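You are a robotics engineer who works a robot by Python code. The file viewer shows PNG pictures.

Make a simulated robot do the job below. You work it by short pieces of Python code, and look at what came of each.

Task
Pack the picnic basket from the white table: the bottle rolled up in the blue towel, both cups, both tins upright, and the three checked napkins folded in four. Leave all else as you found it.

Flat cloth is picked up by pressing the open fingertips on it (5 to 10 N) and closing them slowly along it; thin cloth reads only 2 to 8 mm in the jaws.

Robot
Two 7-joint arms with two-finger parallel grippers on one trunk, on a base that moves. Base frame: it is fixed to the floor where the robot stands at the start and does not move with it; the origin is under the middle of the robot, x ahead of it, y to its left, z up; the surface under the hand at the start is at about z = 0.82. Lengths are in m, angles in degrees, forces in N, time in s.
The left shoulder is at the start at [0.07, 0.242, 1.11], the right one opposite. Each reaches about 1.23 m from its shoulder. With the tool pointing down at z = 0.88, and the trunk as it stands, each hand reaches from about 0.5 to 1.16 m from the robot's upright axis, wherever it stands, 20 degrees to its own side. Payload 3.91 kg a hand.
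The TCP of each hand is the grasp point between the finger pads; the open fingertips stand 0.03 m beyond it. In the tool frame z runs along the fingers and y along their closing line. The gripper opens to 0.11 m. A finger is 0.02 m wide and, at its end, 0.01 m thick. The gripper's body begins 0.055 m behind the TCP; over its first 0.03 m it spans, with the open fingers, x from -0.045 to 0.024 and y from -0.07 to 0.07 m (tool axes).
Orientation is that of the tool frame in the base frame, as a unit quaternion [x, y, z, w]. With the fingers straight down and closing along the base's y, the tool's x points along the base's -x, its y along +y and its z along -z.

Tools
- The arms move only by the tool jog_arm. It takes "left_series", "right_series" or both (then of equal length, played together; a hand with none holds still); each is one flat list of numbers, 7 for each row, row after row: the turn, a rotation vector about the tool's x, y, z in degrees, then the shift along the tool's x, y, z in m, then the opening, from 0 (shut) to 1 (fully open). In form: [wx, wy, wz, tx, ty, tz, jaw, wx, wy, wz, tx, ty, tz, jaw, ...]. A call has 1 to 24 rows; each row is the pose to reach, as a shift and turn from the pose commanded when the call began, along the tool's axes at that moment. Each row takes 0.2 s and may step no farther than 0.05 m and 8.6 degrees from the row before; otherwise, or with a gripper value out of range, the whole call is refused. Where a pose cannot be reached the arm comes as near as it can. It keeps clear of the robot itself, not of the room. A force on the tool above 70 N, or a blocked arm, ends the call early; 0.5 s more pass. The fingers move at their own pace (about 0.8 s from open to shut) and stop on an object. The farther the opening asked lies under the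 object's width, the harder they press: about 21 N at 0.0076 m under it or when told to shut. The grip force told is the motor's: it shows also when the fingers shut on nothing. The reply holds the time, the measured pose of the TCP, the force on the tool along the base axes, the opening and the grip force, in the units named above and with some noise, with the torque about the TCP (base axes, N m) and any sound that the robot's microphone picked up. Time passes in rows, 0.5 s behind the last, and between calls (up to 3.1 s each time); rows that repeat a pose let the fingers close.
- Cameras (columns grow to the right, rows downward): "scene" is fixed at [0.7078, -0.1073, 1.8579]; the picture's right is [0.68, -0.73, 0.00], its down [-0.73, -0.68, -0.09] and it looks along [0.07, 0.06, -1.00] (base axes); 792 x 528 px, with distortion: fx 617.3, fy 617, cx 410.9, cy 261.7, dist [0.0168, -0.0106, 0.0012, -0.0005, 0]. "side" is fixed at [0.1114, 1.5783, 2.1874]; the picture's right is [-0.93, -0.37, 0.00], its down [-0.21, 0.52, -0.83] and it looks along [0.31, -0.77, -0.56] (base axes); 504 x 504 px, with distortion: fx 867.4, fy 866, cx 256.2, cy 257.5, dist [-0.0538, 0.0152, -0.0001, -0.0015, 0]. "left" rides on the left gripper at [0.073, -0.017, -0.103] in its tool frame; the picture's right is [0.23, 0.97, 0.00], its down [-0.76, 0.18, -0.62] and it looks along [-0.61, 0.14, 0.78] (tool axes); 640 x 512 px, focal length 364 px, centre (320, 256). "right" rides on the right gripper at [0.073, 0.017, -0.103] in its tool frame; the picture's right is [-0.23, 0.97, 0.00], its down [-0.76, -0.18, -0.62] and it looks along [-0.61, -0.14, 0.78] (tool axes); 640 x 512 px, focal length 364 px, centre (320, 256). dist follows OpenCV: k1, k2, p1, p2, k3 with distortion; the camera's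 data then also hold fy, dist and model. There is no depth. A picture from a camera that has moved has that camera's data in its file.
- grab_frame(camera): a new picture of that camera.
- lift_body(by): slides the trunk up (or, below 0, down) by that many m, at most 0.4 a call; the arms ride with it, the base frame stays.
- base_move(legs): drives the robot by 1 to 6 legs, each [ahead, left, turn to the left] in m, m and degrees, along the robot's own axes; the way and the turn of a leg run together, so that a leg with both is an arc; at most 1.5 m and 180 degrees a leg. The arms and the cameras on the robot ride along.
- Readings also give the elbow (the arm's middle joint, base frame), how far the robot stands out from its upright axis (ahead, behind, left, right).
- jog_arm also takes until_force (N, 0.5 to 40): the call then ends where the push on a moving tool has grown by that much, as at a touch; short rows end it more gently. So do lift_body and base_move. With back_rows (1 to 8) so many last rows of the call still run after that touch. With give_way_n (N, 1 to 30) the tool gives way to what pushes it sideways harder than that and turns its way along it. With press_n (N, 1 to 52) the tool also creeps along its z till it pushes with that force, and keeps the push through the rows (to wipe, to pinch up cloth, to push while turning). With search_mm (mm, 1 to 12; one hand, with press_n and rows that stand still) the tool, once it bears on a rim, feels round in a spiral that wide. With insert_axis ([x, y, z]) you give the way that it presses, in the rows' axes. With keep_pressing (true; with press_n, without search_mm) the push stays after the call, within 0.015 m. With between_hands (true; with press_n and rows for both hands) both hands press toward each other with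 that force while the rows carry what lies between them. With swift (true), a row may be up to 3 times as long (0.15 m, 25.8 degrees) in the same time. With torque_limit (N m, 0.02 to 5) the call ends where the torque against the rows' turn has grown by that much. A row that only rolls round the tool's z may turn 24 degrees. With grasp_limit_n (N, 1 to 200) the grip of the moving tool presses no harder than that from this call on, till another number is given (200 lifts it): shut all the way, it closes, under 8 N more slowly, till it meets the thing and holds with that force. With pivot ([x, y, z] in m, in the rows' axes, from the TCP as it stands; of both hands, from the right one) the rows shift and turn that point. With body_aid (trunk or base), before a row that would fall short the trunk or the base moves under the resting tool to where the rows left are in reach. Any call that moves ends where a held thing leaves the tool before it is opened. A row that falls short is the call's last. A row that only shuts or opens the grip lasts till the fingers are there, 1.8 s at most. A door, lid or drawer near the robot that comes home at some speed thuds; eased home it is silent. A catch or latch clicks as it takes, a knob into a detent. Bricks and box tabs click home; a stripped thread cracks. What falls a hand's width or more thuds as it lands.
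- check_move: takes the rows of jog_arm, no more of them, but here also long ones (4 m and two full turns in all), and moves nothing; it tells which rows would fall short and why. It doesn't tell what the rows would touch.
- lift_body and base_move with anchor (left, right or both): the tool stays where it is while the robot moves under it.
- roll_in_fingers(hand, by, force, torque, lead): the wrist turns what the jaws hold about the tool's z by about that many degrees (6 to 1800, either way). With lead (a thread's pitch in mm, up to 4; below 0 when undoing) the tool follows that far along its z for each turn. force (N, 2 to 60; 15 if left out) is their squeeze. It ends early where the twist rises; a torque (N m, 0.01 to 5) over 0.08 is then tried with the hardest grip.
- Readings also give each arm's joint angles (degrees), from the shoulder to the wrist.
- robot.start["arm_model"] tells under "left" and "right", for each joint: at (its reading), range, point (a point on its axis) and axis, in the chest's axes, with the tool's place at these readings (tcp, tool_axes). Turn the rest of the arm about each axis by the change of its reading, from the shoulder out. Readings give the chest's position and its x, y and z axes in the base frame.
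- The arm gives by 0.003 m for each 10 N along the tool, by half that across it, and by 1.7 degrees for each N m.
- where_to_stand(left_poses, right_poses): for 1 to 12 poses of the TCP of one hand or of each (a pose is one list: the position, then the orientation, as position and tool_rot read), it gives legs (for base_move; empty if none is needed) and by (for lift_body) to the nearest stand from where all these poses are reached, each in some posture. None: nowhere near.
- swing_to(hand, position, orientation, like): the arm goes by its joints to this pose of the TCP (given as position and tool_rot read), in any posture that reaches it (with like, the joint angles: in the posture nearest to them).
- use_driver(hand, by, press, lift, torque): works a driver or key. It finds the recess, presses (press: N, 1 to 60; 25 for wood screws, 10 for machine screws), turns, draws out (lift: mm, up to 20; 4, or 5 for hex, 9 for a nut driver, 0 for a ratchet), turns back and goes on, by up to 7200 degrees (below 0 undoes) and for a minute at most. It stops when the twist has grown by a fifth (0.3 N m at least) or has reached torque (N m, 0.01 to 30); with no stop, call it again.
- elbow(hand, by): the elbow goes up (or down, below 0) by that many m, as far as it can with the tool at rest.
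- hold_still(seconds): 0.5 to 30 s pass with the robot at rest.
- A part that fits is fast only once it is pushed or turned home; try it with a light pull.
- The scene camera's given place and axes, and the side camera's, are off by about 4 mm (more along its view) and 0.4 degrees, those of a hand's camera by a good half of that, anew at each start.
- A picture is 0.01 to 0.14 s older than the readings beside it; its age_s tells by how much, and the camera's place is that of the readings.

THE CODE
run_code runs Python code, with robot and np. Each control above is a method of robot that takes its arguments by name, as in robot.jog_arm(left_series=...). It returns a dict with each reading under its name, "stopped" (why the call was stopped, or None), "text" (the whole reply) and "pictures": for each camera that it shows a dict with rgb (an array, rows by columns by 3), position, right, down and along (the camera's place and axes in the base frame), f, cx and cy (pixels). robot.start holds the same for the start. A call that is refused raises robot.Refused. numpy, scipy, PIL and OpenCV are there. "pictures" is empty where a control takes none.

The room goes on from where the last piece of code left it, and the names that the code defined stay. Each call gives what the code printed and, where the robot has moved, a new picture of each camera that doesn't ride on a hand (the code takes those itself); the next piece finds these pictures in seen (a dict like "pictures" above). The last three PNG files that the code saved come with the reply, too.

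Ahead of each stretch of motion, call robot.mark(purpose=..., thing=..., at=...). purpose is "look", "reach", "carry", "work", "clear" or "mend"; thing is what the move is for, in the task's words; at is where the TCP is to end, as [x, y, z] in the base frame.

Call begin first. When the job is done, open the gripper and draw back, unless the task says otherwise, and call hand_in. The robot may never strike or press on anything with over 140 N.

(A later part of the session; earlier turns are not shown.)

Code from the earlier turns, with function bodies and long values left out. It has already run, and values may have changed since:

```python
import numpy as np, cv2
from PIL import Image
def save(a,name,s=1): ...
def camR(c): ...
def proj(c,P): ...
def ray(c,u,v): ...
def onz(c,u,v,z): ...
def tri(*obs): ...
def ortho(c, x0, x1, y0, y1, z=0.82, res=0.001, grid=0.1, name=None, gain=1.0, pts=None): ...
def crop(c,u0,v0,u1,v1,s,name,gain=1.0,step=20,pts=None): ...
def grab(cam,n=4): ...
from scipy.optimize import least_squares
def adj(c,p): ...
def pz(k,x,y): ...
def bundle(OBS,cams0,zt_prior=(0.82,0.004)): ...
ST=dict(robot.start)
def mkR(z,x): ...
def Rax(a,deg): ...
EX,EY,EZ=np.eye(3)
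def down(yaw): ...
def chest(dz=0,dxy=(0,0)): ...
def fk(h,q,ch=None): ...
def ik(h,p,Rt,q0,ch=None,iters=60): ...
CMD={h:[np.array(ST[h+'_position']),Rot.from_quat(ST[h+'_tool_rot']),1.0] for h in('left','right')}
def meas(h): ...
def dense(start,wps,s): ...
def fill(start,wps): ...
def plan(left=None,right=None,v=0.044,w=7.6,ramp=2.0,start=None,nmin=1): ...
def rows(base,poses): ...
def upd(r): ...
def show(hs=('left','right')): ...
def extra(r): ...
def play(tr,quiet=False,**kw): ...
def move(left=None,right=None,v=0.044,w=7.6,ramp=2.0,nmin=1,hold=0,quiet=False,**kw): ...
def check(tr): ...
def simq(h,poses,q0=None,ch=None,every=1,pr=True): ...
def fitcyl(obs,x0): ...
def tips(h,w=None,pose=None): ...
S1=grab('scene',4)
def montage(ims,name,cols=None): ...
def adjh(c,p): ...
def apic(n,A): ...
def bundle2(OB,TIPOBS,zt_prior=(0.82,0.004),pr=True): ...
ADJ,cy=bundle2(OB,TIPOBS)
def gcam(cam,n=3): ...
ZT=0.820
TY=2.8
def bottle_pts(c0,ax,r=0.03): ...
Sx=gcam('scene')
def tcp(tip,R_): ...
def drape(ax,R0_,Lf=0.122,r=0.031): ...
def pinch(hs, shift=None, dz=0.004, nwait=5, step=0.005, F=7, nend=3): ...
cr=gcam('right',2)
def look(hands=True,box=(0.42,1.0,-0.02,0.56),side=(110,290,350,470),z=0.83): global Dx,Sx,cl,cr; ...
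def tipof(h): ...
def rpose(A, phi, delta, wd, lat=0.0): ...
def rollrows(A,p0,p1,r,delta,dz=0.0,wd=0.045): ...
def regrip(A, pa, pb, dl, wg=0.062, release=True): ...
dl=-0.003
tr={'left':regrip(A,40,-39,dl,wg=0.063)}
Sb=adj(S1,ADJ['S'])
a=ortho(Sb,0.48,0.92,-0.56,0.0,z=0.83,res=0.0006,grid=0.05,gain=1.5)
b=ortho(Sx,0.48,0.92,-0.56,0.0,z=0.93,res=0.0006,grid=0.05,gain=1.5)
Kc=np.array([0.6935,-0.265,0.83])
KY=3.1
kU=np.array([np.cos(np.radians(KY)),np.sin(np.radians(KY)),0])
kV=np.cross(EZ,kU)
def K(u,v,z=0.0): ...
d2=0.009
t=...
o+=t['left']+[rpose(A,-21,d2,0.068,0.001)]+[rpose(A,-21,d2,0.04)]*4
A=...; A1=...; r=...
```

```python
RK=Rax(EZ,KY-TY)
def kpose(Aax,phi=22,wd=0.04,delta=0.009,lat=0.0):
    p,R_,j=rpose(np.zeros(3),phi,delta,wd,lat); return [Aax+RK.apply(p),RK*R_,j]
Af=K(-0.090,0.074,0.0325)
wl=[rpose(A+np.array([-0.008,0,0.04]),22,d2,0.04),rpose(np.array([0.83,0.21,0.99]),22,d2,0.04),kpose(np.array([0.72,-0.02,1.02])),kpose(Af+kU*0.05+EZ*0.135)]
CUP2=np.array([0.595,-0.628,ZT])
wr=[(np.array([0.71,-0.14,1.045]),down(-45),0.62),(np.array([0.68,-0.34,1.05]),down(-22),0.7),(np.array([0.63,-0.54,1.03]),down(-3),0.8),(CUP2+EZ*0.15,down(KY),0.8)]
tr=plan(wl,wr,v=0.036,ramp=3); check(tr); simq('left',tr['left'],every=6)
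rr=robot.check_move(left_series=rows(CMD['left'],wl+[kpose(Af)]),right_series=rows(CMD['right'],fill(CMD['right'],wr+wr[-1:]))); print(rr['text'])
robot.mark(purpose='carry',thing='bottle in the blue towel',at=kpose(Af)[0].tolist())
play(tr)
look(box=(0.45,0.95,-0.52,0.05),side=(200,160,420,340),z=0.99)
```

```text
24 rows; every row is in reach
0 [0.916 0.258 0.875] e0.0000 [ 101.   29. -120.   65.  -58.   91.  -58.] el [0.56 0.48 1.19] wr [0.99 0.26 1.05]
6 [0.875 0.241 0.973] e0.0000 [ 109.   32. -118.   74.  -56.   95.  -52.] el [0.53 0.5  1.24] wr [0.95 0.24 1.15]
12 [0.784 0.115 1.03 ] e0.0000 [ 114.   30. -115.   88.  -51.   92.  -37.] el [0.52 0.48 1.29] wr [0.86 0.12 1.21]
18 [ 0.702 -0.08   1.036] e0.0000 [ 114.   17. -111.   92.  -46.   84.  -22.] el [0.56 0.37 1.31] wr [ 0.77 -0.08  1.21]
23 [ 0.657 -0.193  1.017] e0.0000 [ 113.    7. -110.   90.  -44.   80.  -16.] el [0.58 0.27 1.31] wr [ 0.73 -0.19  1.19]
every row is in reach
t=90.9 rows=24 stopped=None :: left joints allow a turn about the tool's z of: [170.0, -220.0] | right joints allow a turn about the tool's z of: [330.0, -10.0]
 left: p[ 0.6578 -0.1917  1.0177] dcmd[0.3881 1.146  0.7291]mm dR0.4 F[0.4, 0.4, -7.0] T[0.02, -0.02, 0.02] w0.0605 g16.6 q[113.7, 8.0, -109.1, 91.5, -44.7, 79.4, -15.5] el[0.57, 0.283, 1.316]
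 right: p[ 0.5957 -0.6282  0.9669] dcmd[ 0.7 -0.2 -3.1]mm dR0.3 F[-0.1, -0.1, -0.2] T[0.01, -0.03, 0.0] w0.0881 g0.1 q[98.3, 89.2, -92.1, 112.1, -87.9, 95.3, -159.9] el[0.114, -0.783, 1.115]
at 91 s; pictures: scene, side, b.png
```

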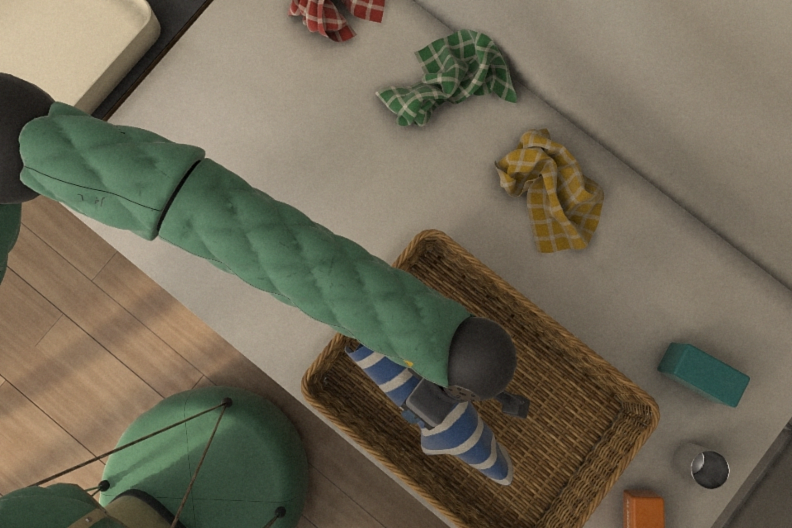

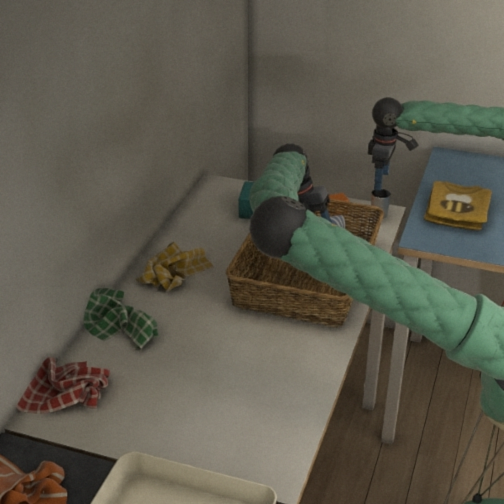

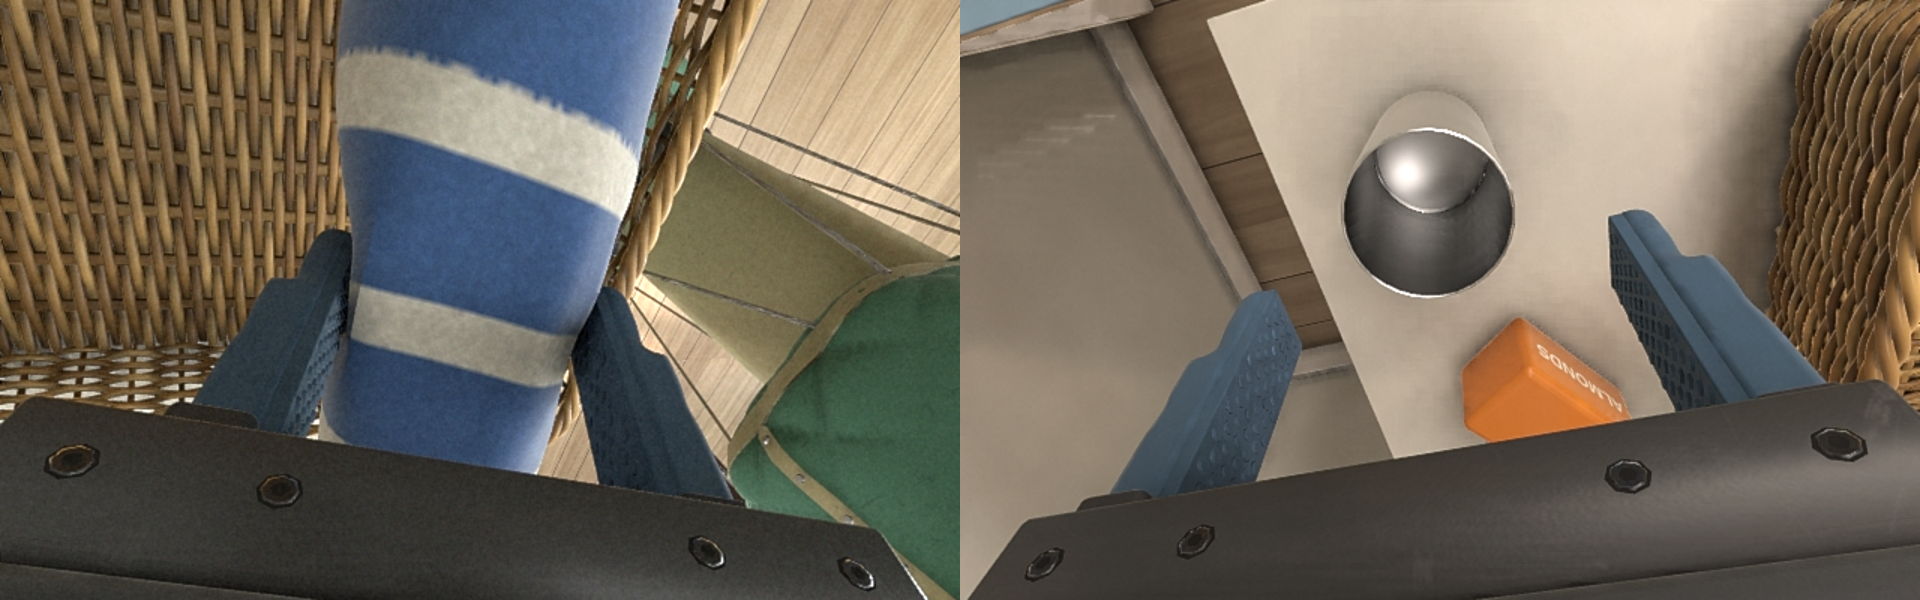

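```python
Sx=gcam('scene',3); Dx=gcam('side',3); cl=gcam('left',2)
Aax=meas('left')[0]+meas('left')[1].apply([0,0,0.03-0.009])
pts=bottle_pts(Aax-kV*0.03,kV)
crop(Sx,320,300,560,510,5,'c1.png',1.4,pts=pts); crop(Dx,250,150,400,300,6,'c2.png',1.4,pts=pts); crop(cl,0,0,640,400,2,'c3.png',1.3,step=0,pts=pts)
```

```text
at 91 s; pictures: c1.png, c2.png, c3.png
```

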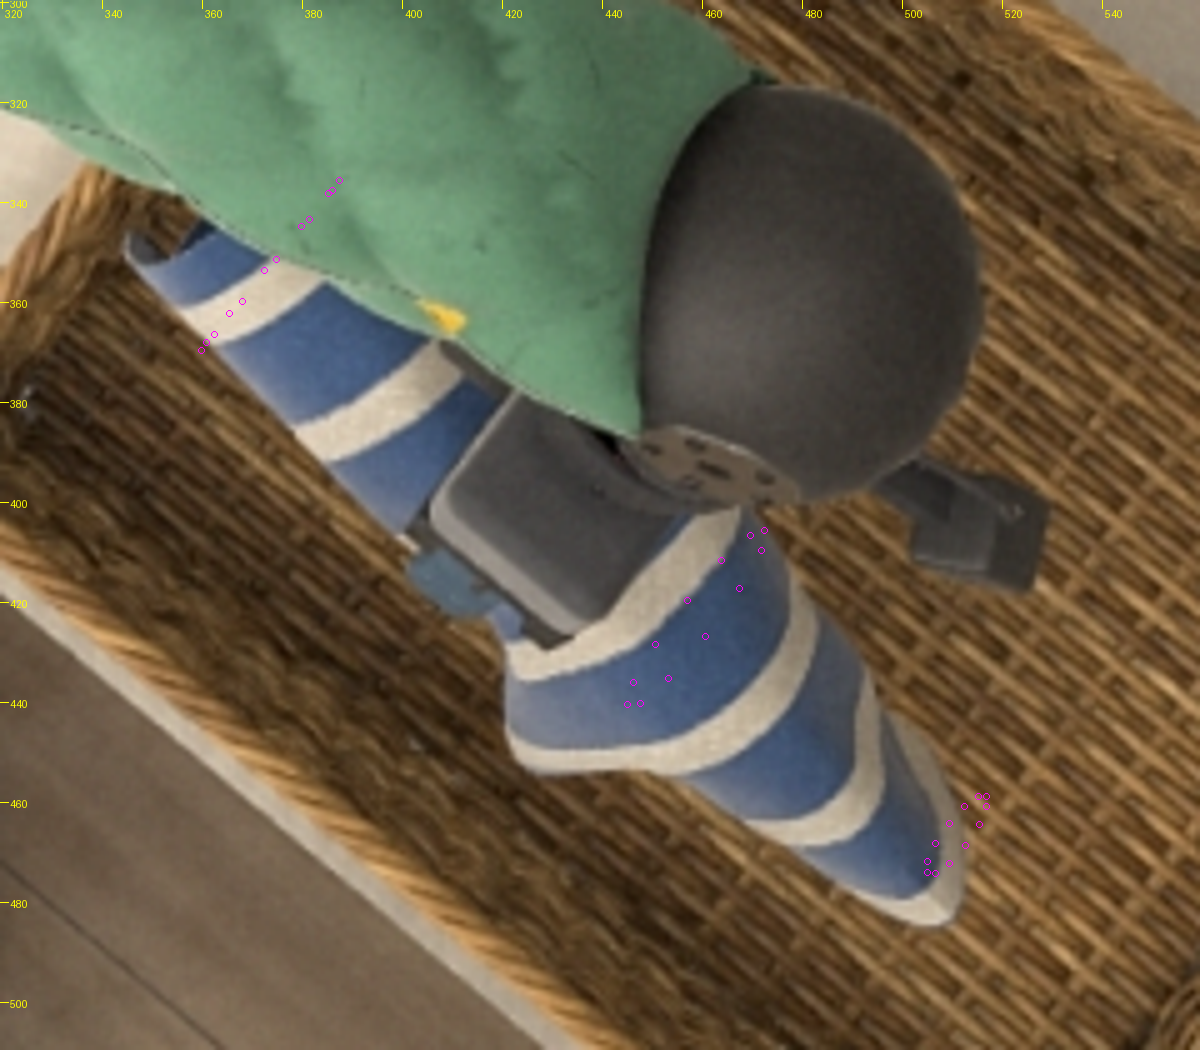

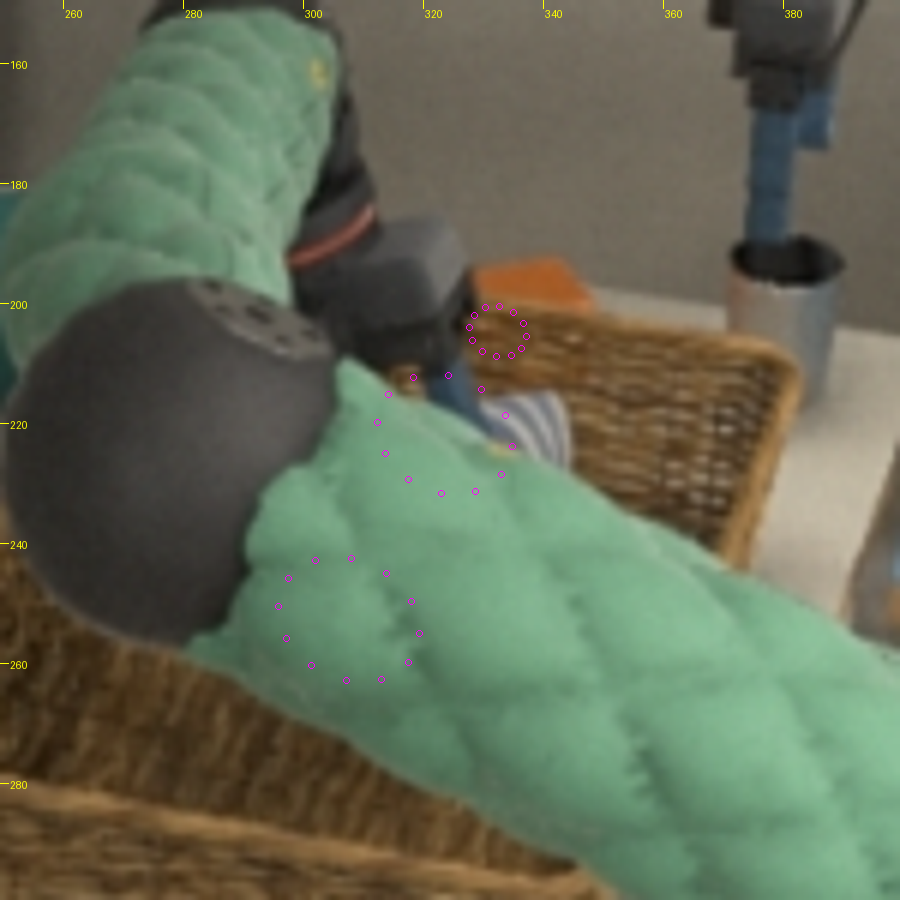

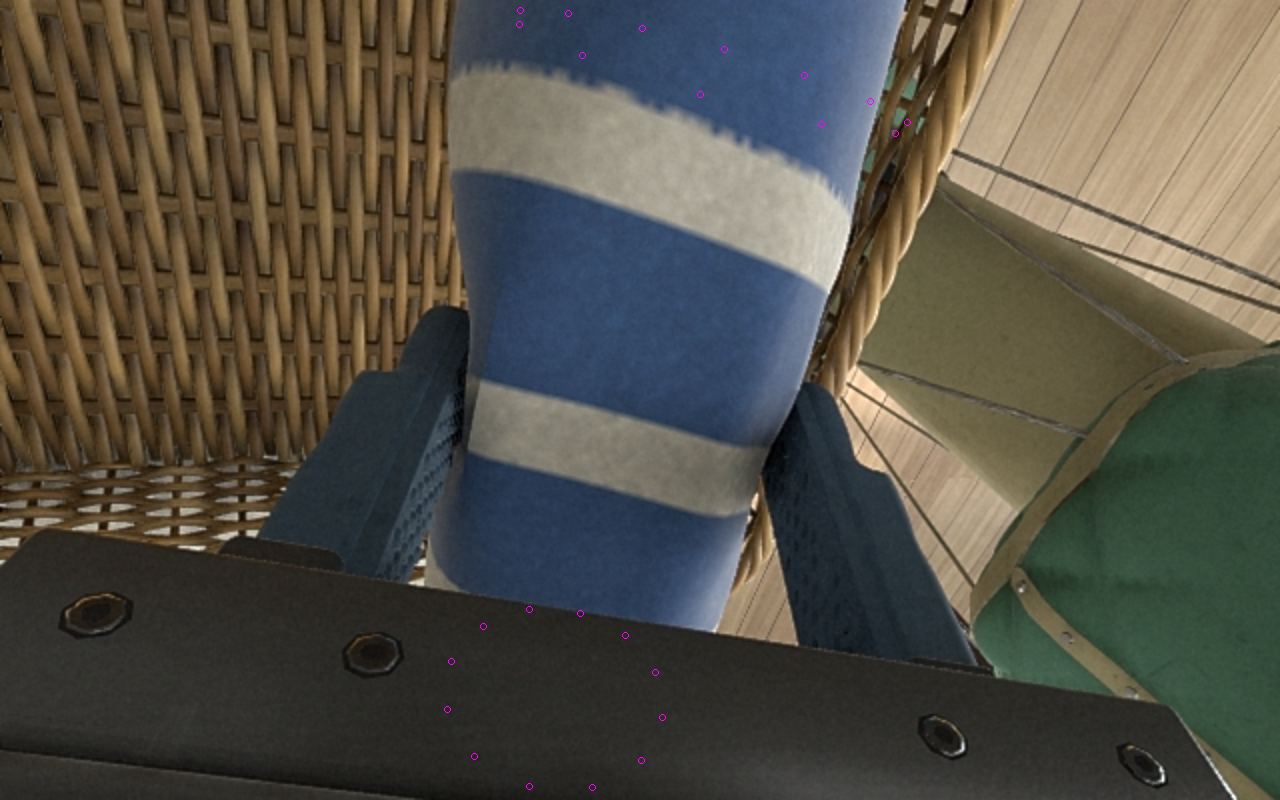

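```python
wl=[kpose(Af+kU*0.05+EZ*0.075),kpose(Af+kU*0.032+EZ*0.03),kpose(Af+kU*0.004+EZ*0.008)]
robot.mark(purpose='carry',thing='bottle in the blue towel',at=kpose(Af)[0].tolist())
r=move(left=wl,v=0.014,ramp=2)
def look(hands=True,box=(0.42,1.0,-0.02,0.56),side=(110,290,350,470),z=0.83,n=2):
    global Sx,Dx,cl,cr
    Sx=gcam('scene',n); Dx=gcam('side',n)
    a=ortho(Sx,*box,z=z,res=(box[1]-box[0])/860,grid=0.05,gain=1.3); b=crop(Dx,*side,4,None,1.4,step=0)
    M=Image.new('RGB',(a.width+b.width,max(a.height,b.height))); M.paste(a,(0,0)); M.paste(b,(a.width,0))
    if M.width>1900: M=M.resize((1900,int(M.height*1900/M.width)),Image.LANCZOS)
    M.save('a.png')
    if hands:
        cl=gcam('left',1); cr=gcam('right',1)
        montage([Image.fromarray(np.clip(k['rgb'][:400]*g_,0,255).astype(np.uint8)).resize((880,550),Image.BICUBIC) for k,g_ in((cl,1.4),(cr,1.05))],'b.png')
KB=dict(box=(0.48,0.92,-0.53,0.0),side=(215,180,400,330))
look(**KB,z=0.86)
```

```text
t=93.9 rows=13 stopped=None :: left joints allow a turn about the tool's z of: [170.0, -220.0]
 left: p[ 0.6119 -0.1949  0.8901] dcmd[0.4208 0.4336 0.1291]mm dR0.5 F[1.0, 0.5, -5.3] T[-0.09, -0.03, 0.06] w0.0605 g16.0 q[108.2, 6.7, -114.4, 97.9, -50.8, 68.5, -11.9] el[0.589, 0.272, 1.264]
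at 94 s; pictures: scene, side, a.png, b.png
```

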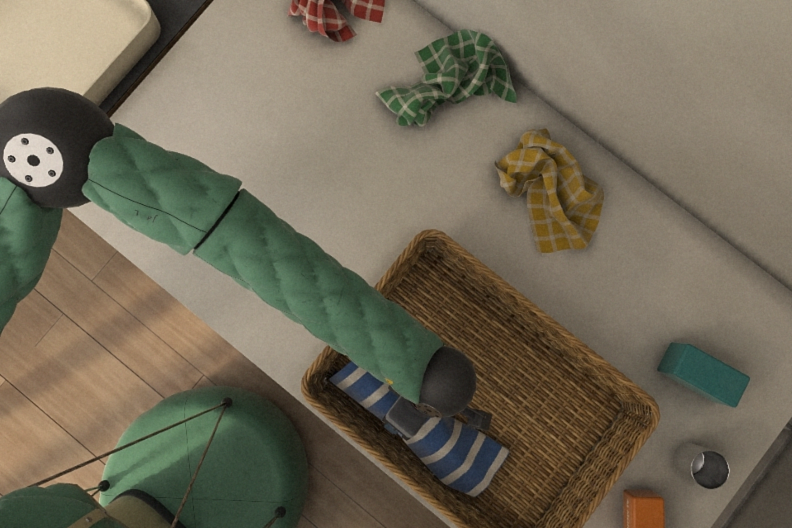

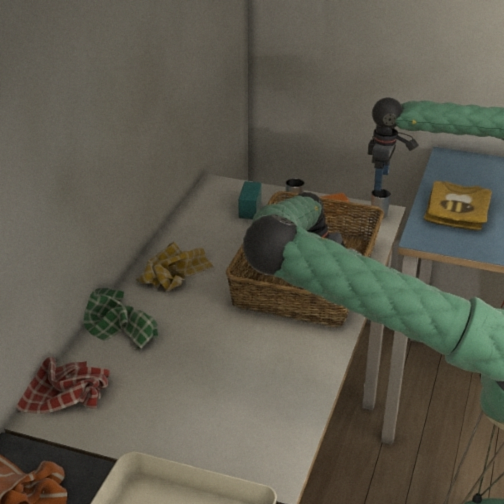

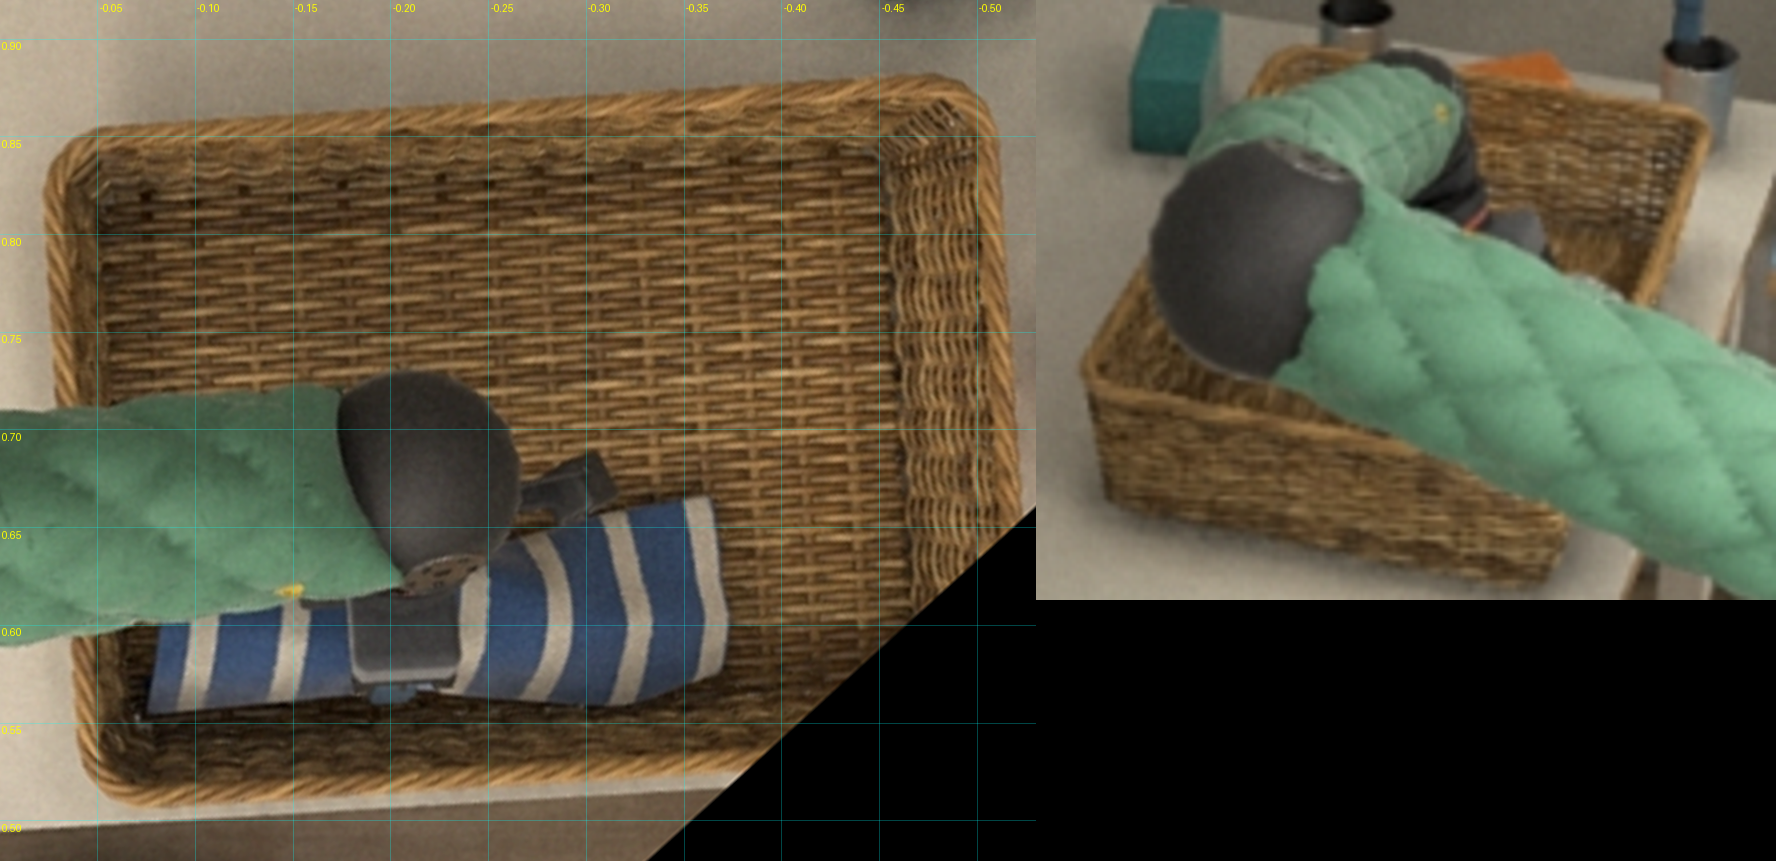

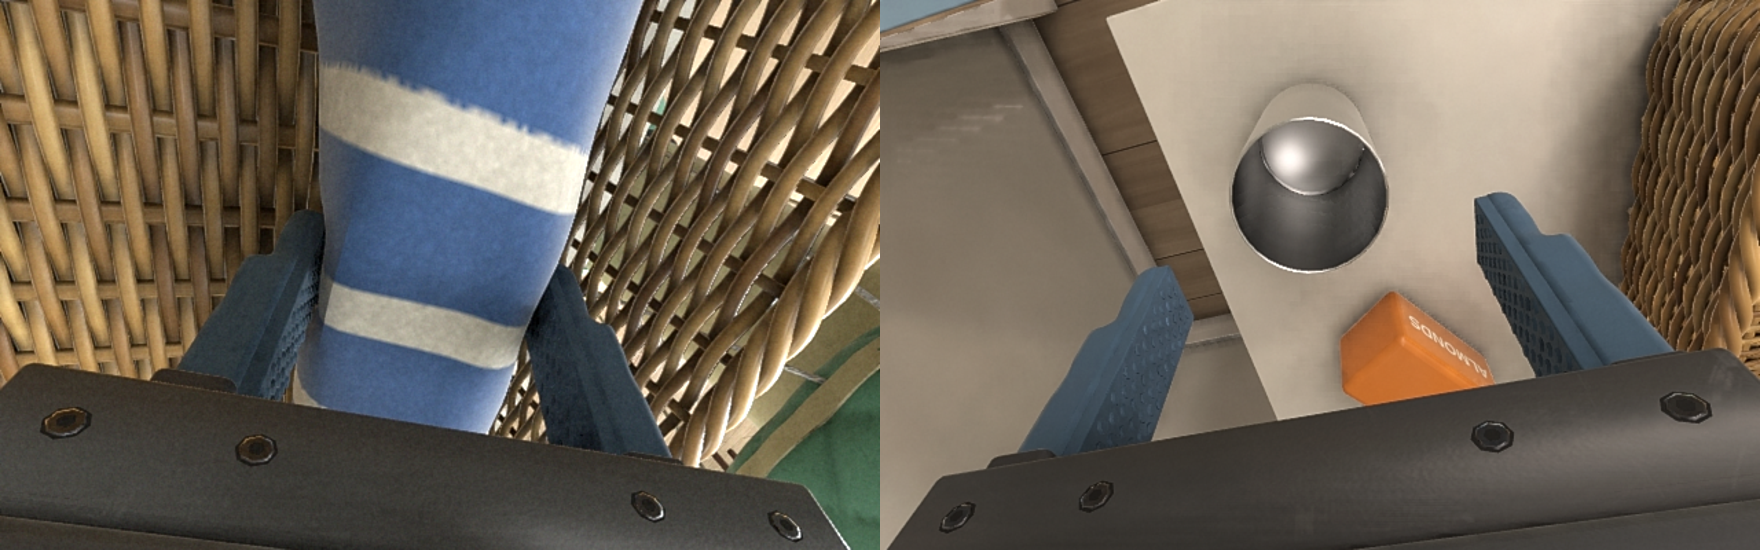

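```python
r=move(left=[kpose(Af-EZ*0.012)],v=0.004,ramp=1,until_force=6)
print(meas('left')[0]-kpose(Af)[0])
look(**KB,z=0.86)
```

```text
t=95.2 rows=7 stopped=stopped in row 4 (left hand): the force on the tool changed by as much as was asked; the commanded pose now lies on the row's line, as far along as the tool got :: left joints allow a turn about the tool's z of: [170.0, -220.0] | stopped in row 4 (left hand): the force on the tool changed by as much as was asked; the commanded pose now lies on the row's line, as far along as the tool got
 left: p[ 0.6114 -0.1951  0.8853] dcmd[0. 0. 0.]mm dR0.0 F[0.3, 0.9, -4.4] T[-0.1, -0.03, 0.05] w0.0605 g16.6 q[107.8, 6.6, -114.5, 97.9, -51.0, 68.5, -11.9] el[0.59, 0.271, 1.26]
[0.0039 0.0004 0.0033]
at 95 s; pictures: scene, side, a.png, b.png
```

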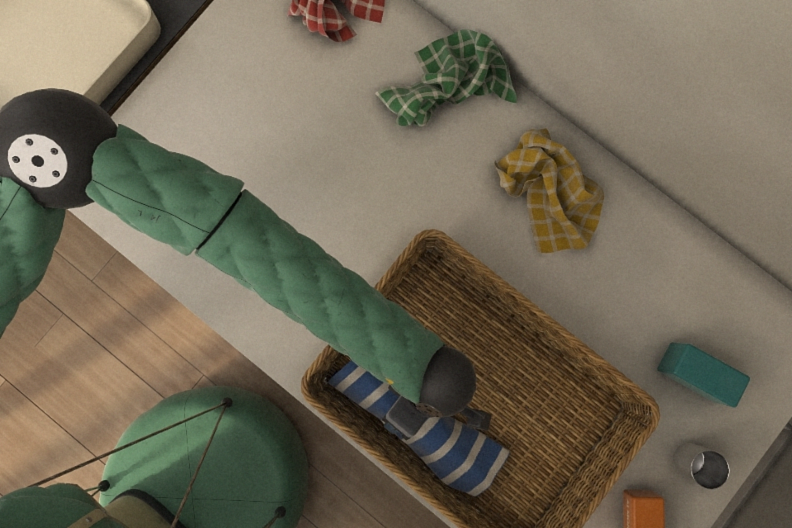

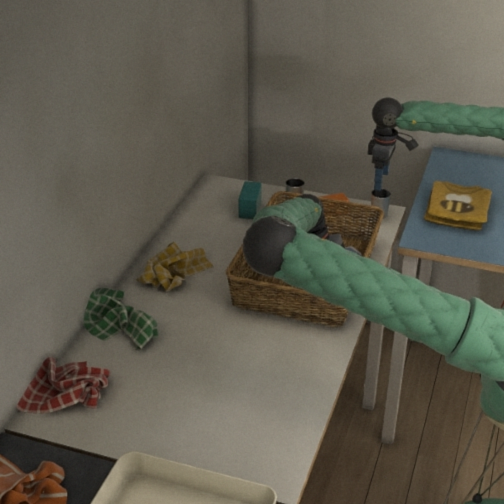

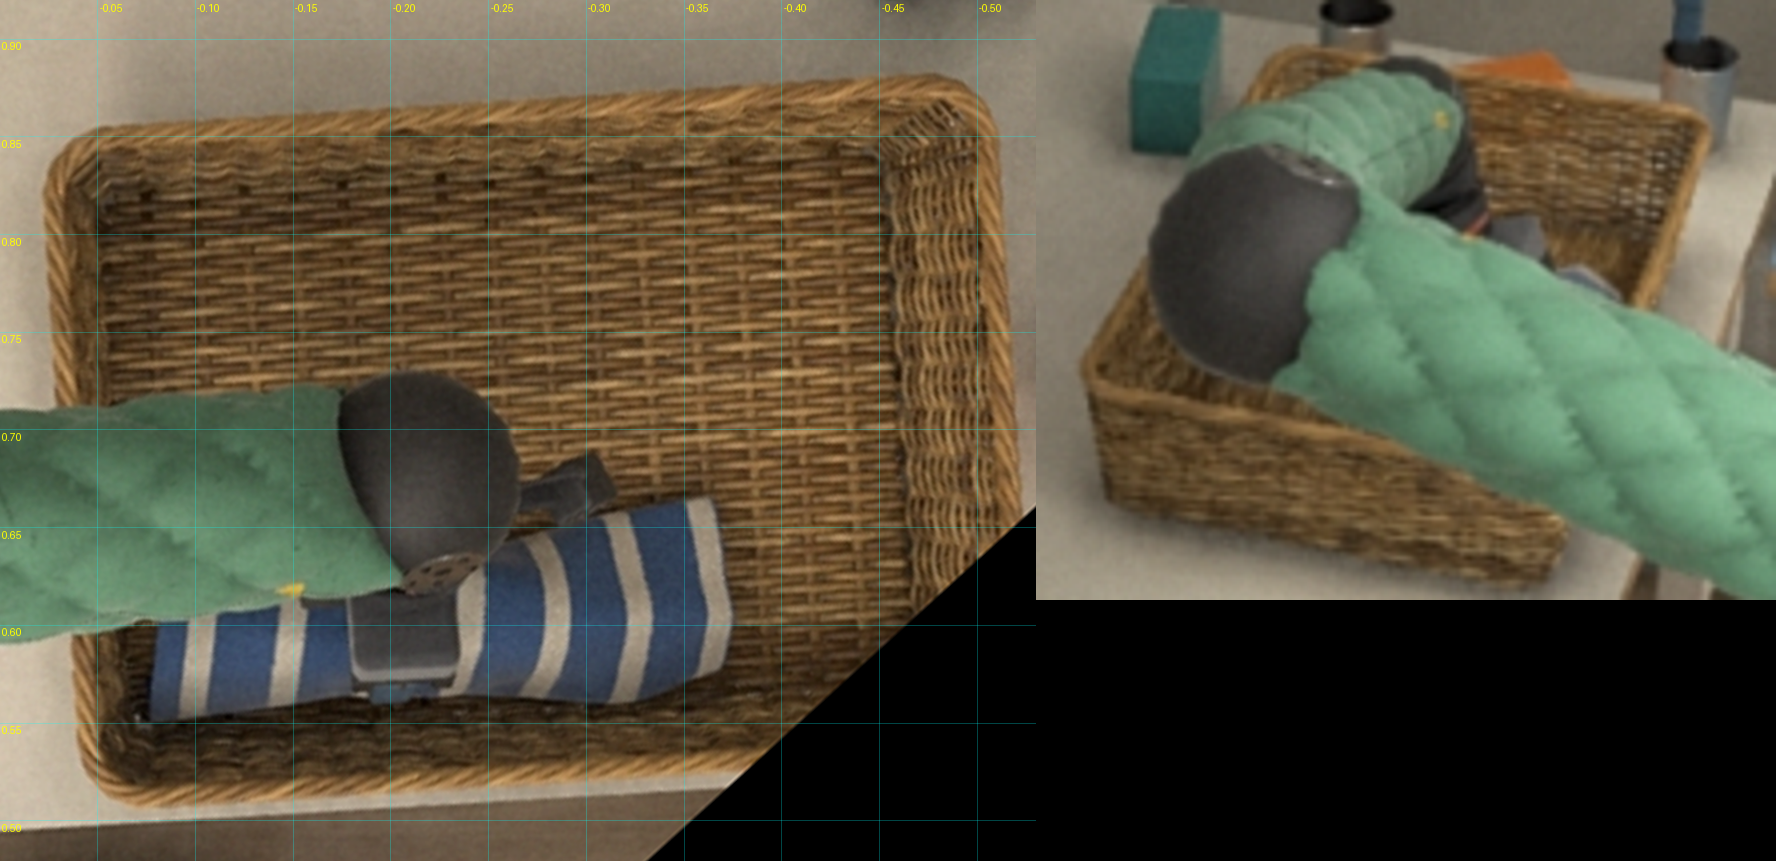

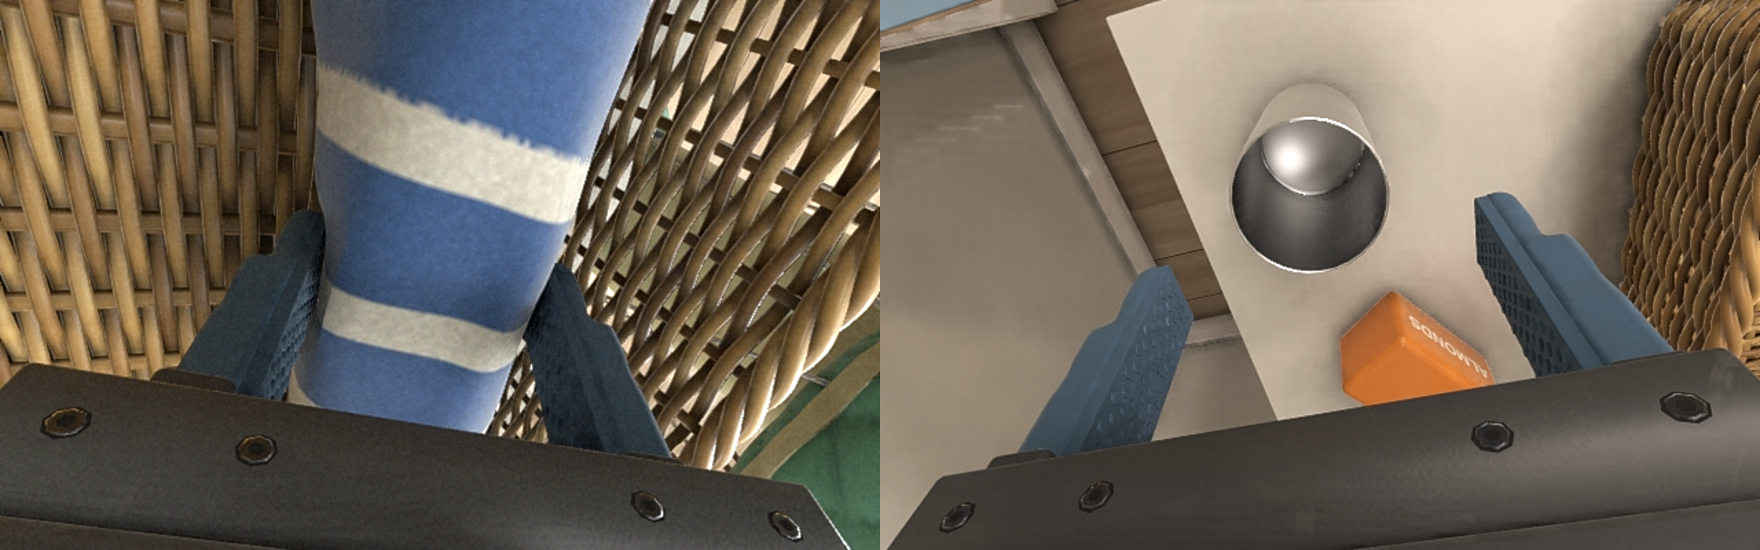

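```python
cr=gcam('right',2)
for z in(0.893,0.895,0.897):
    P=np.array([onz(cr,u,v,z) for u,v in[(255,141),(370,143),(312,85.5),(315,197.5)]])
    s=least_squares(lambda x:np.linalg.norm(P[:,:2]-x[:2],axis=1)-x[2],[0.6,-0.62,0.028]); print(z,s.x, proj(Dx,[s.x[0],s.x[1],z]))
Sx=gcam('scene',8); Dx=gcam('side',8)
ortho(Sx,0.9,1.2,-0.27,0.25,z=0.84,res=0.0003,grid=0.05,name='c1.png',gain=1.4)
crop(Dx,10,230,230,425,7,'c2.png',1.5)
montage([ortho(k,0.55,1.03,-0.7,-0.42,z=0.888,res=0.0005,grid=0.05,gain=g_) for k,g_ in((Sx,1.4),(cr,1),(apic('R0',ADJ),1))],'c3.png')
```

```text
0.893 [ 0.5937 -0.6319  0.0289] [380.9214 193.0557]
0.895 [ 0.5929 -0.6317  0.0285] [381.2185 192.5518]
0.897 [ 0.5921 -0.6315  0.0282] [381.5159 192.0473]
at 95 s; pictures: c1.png, c2.png, c3.png
```

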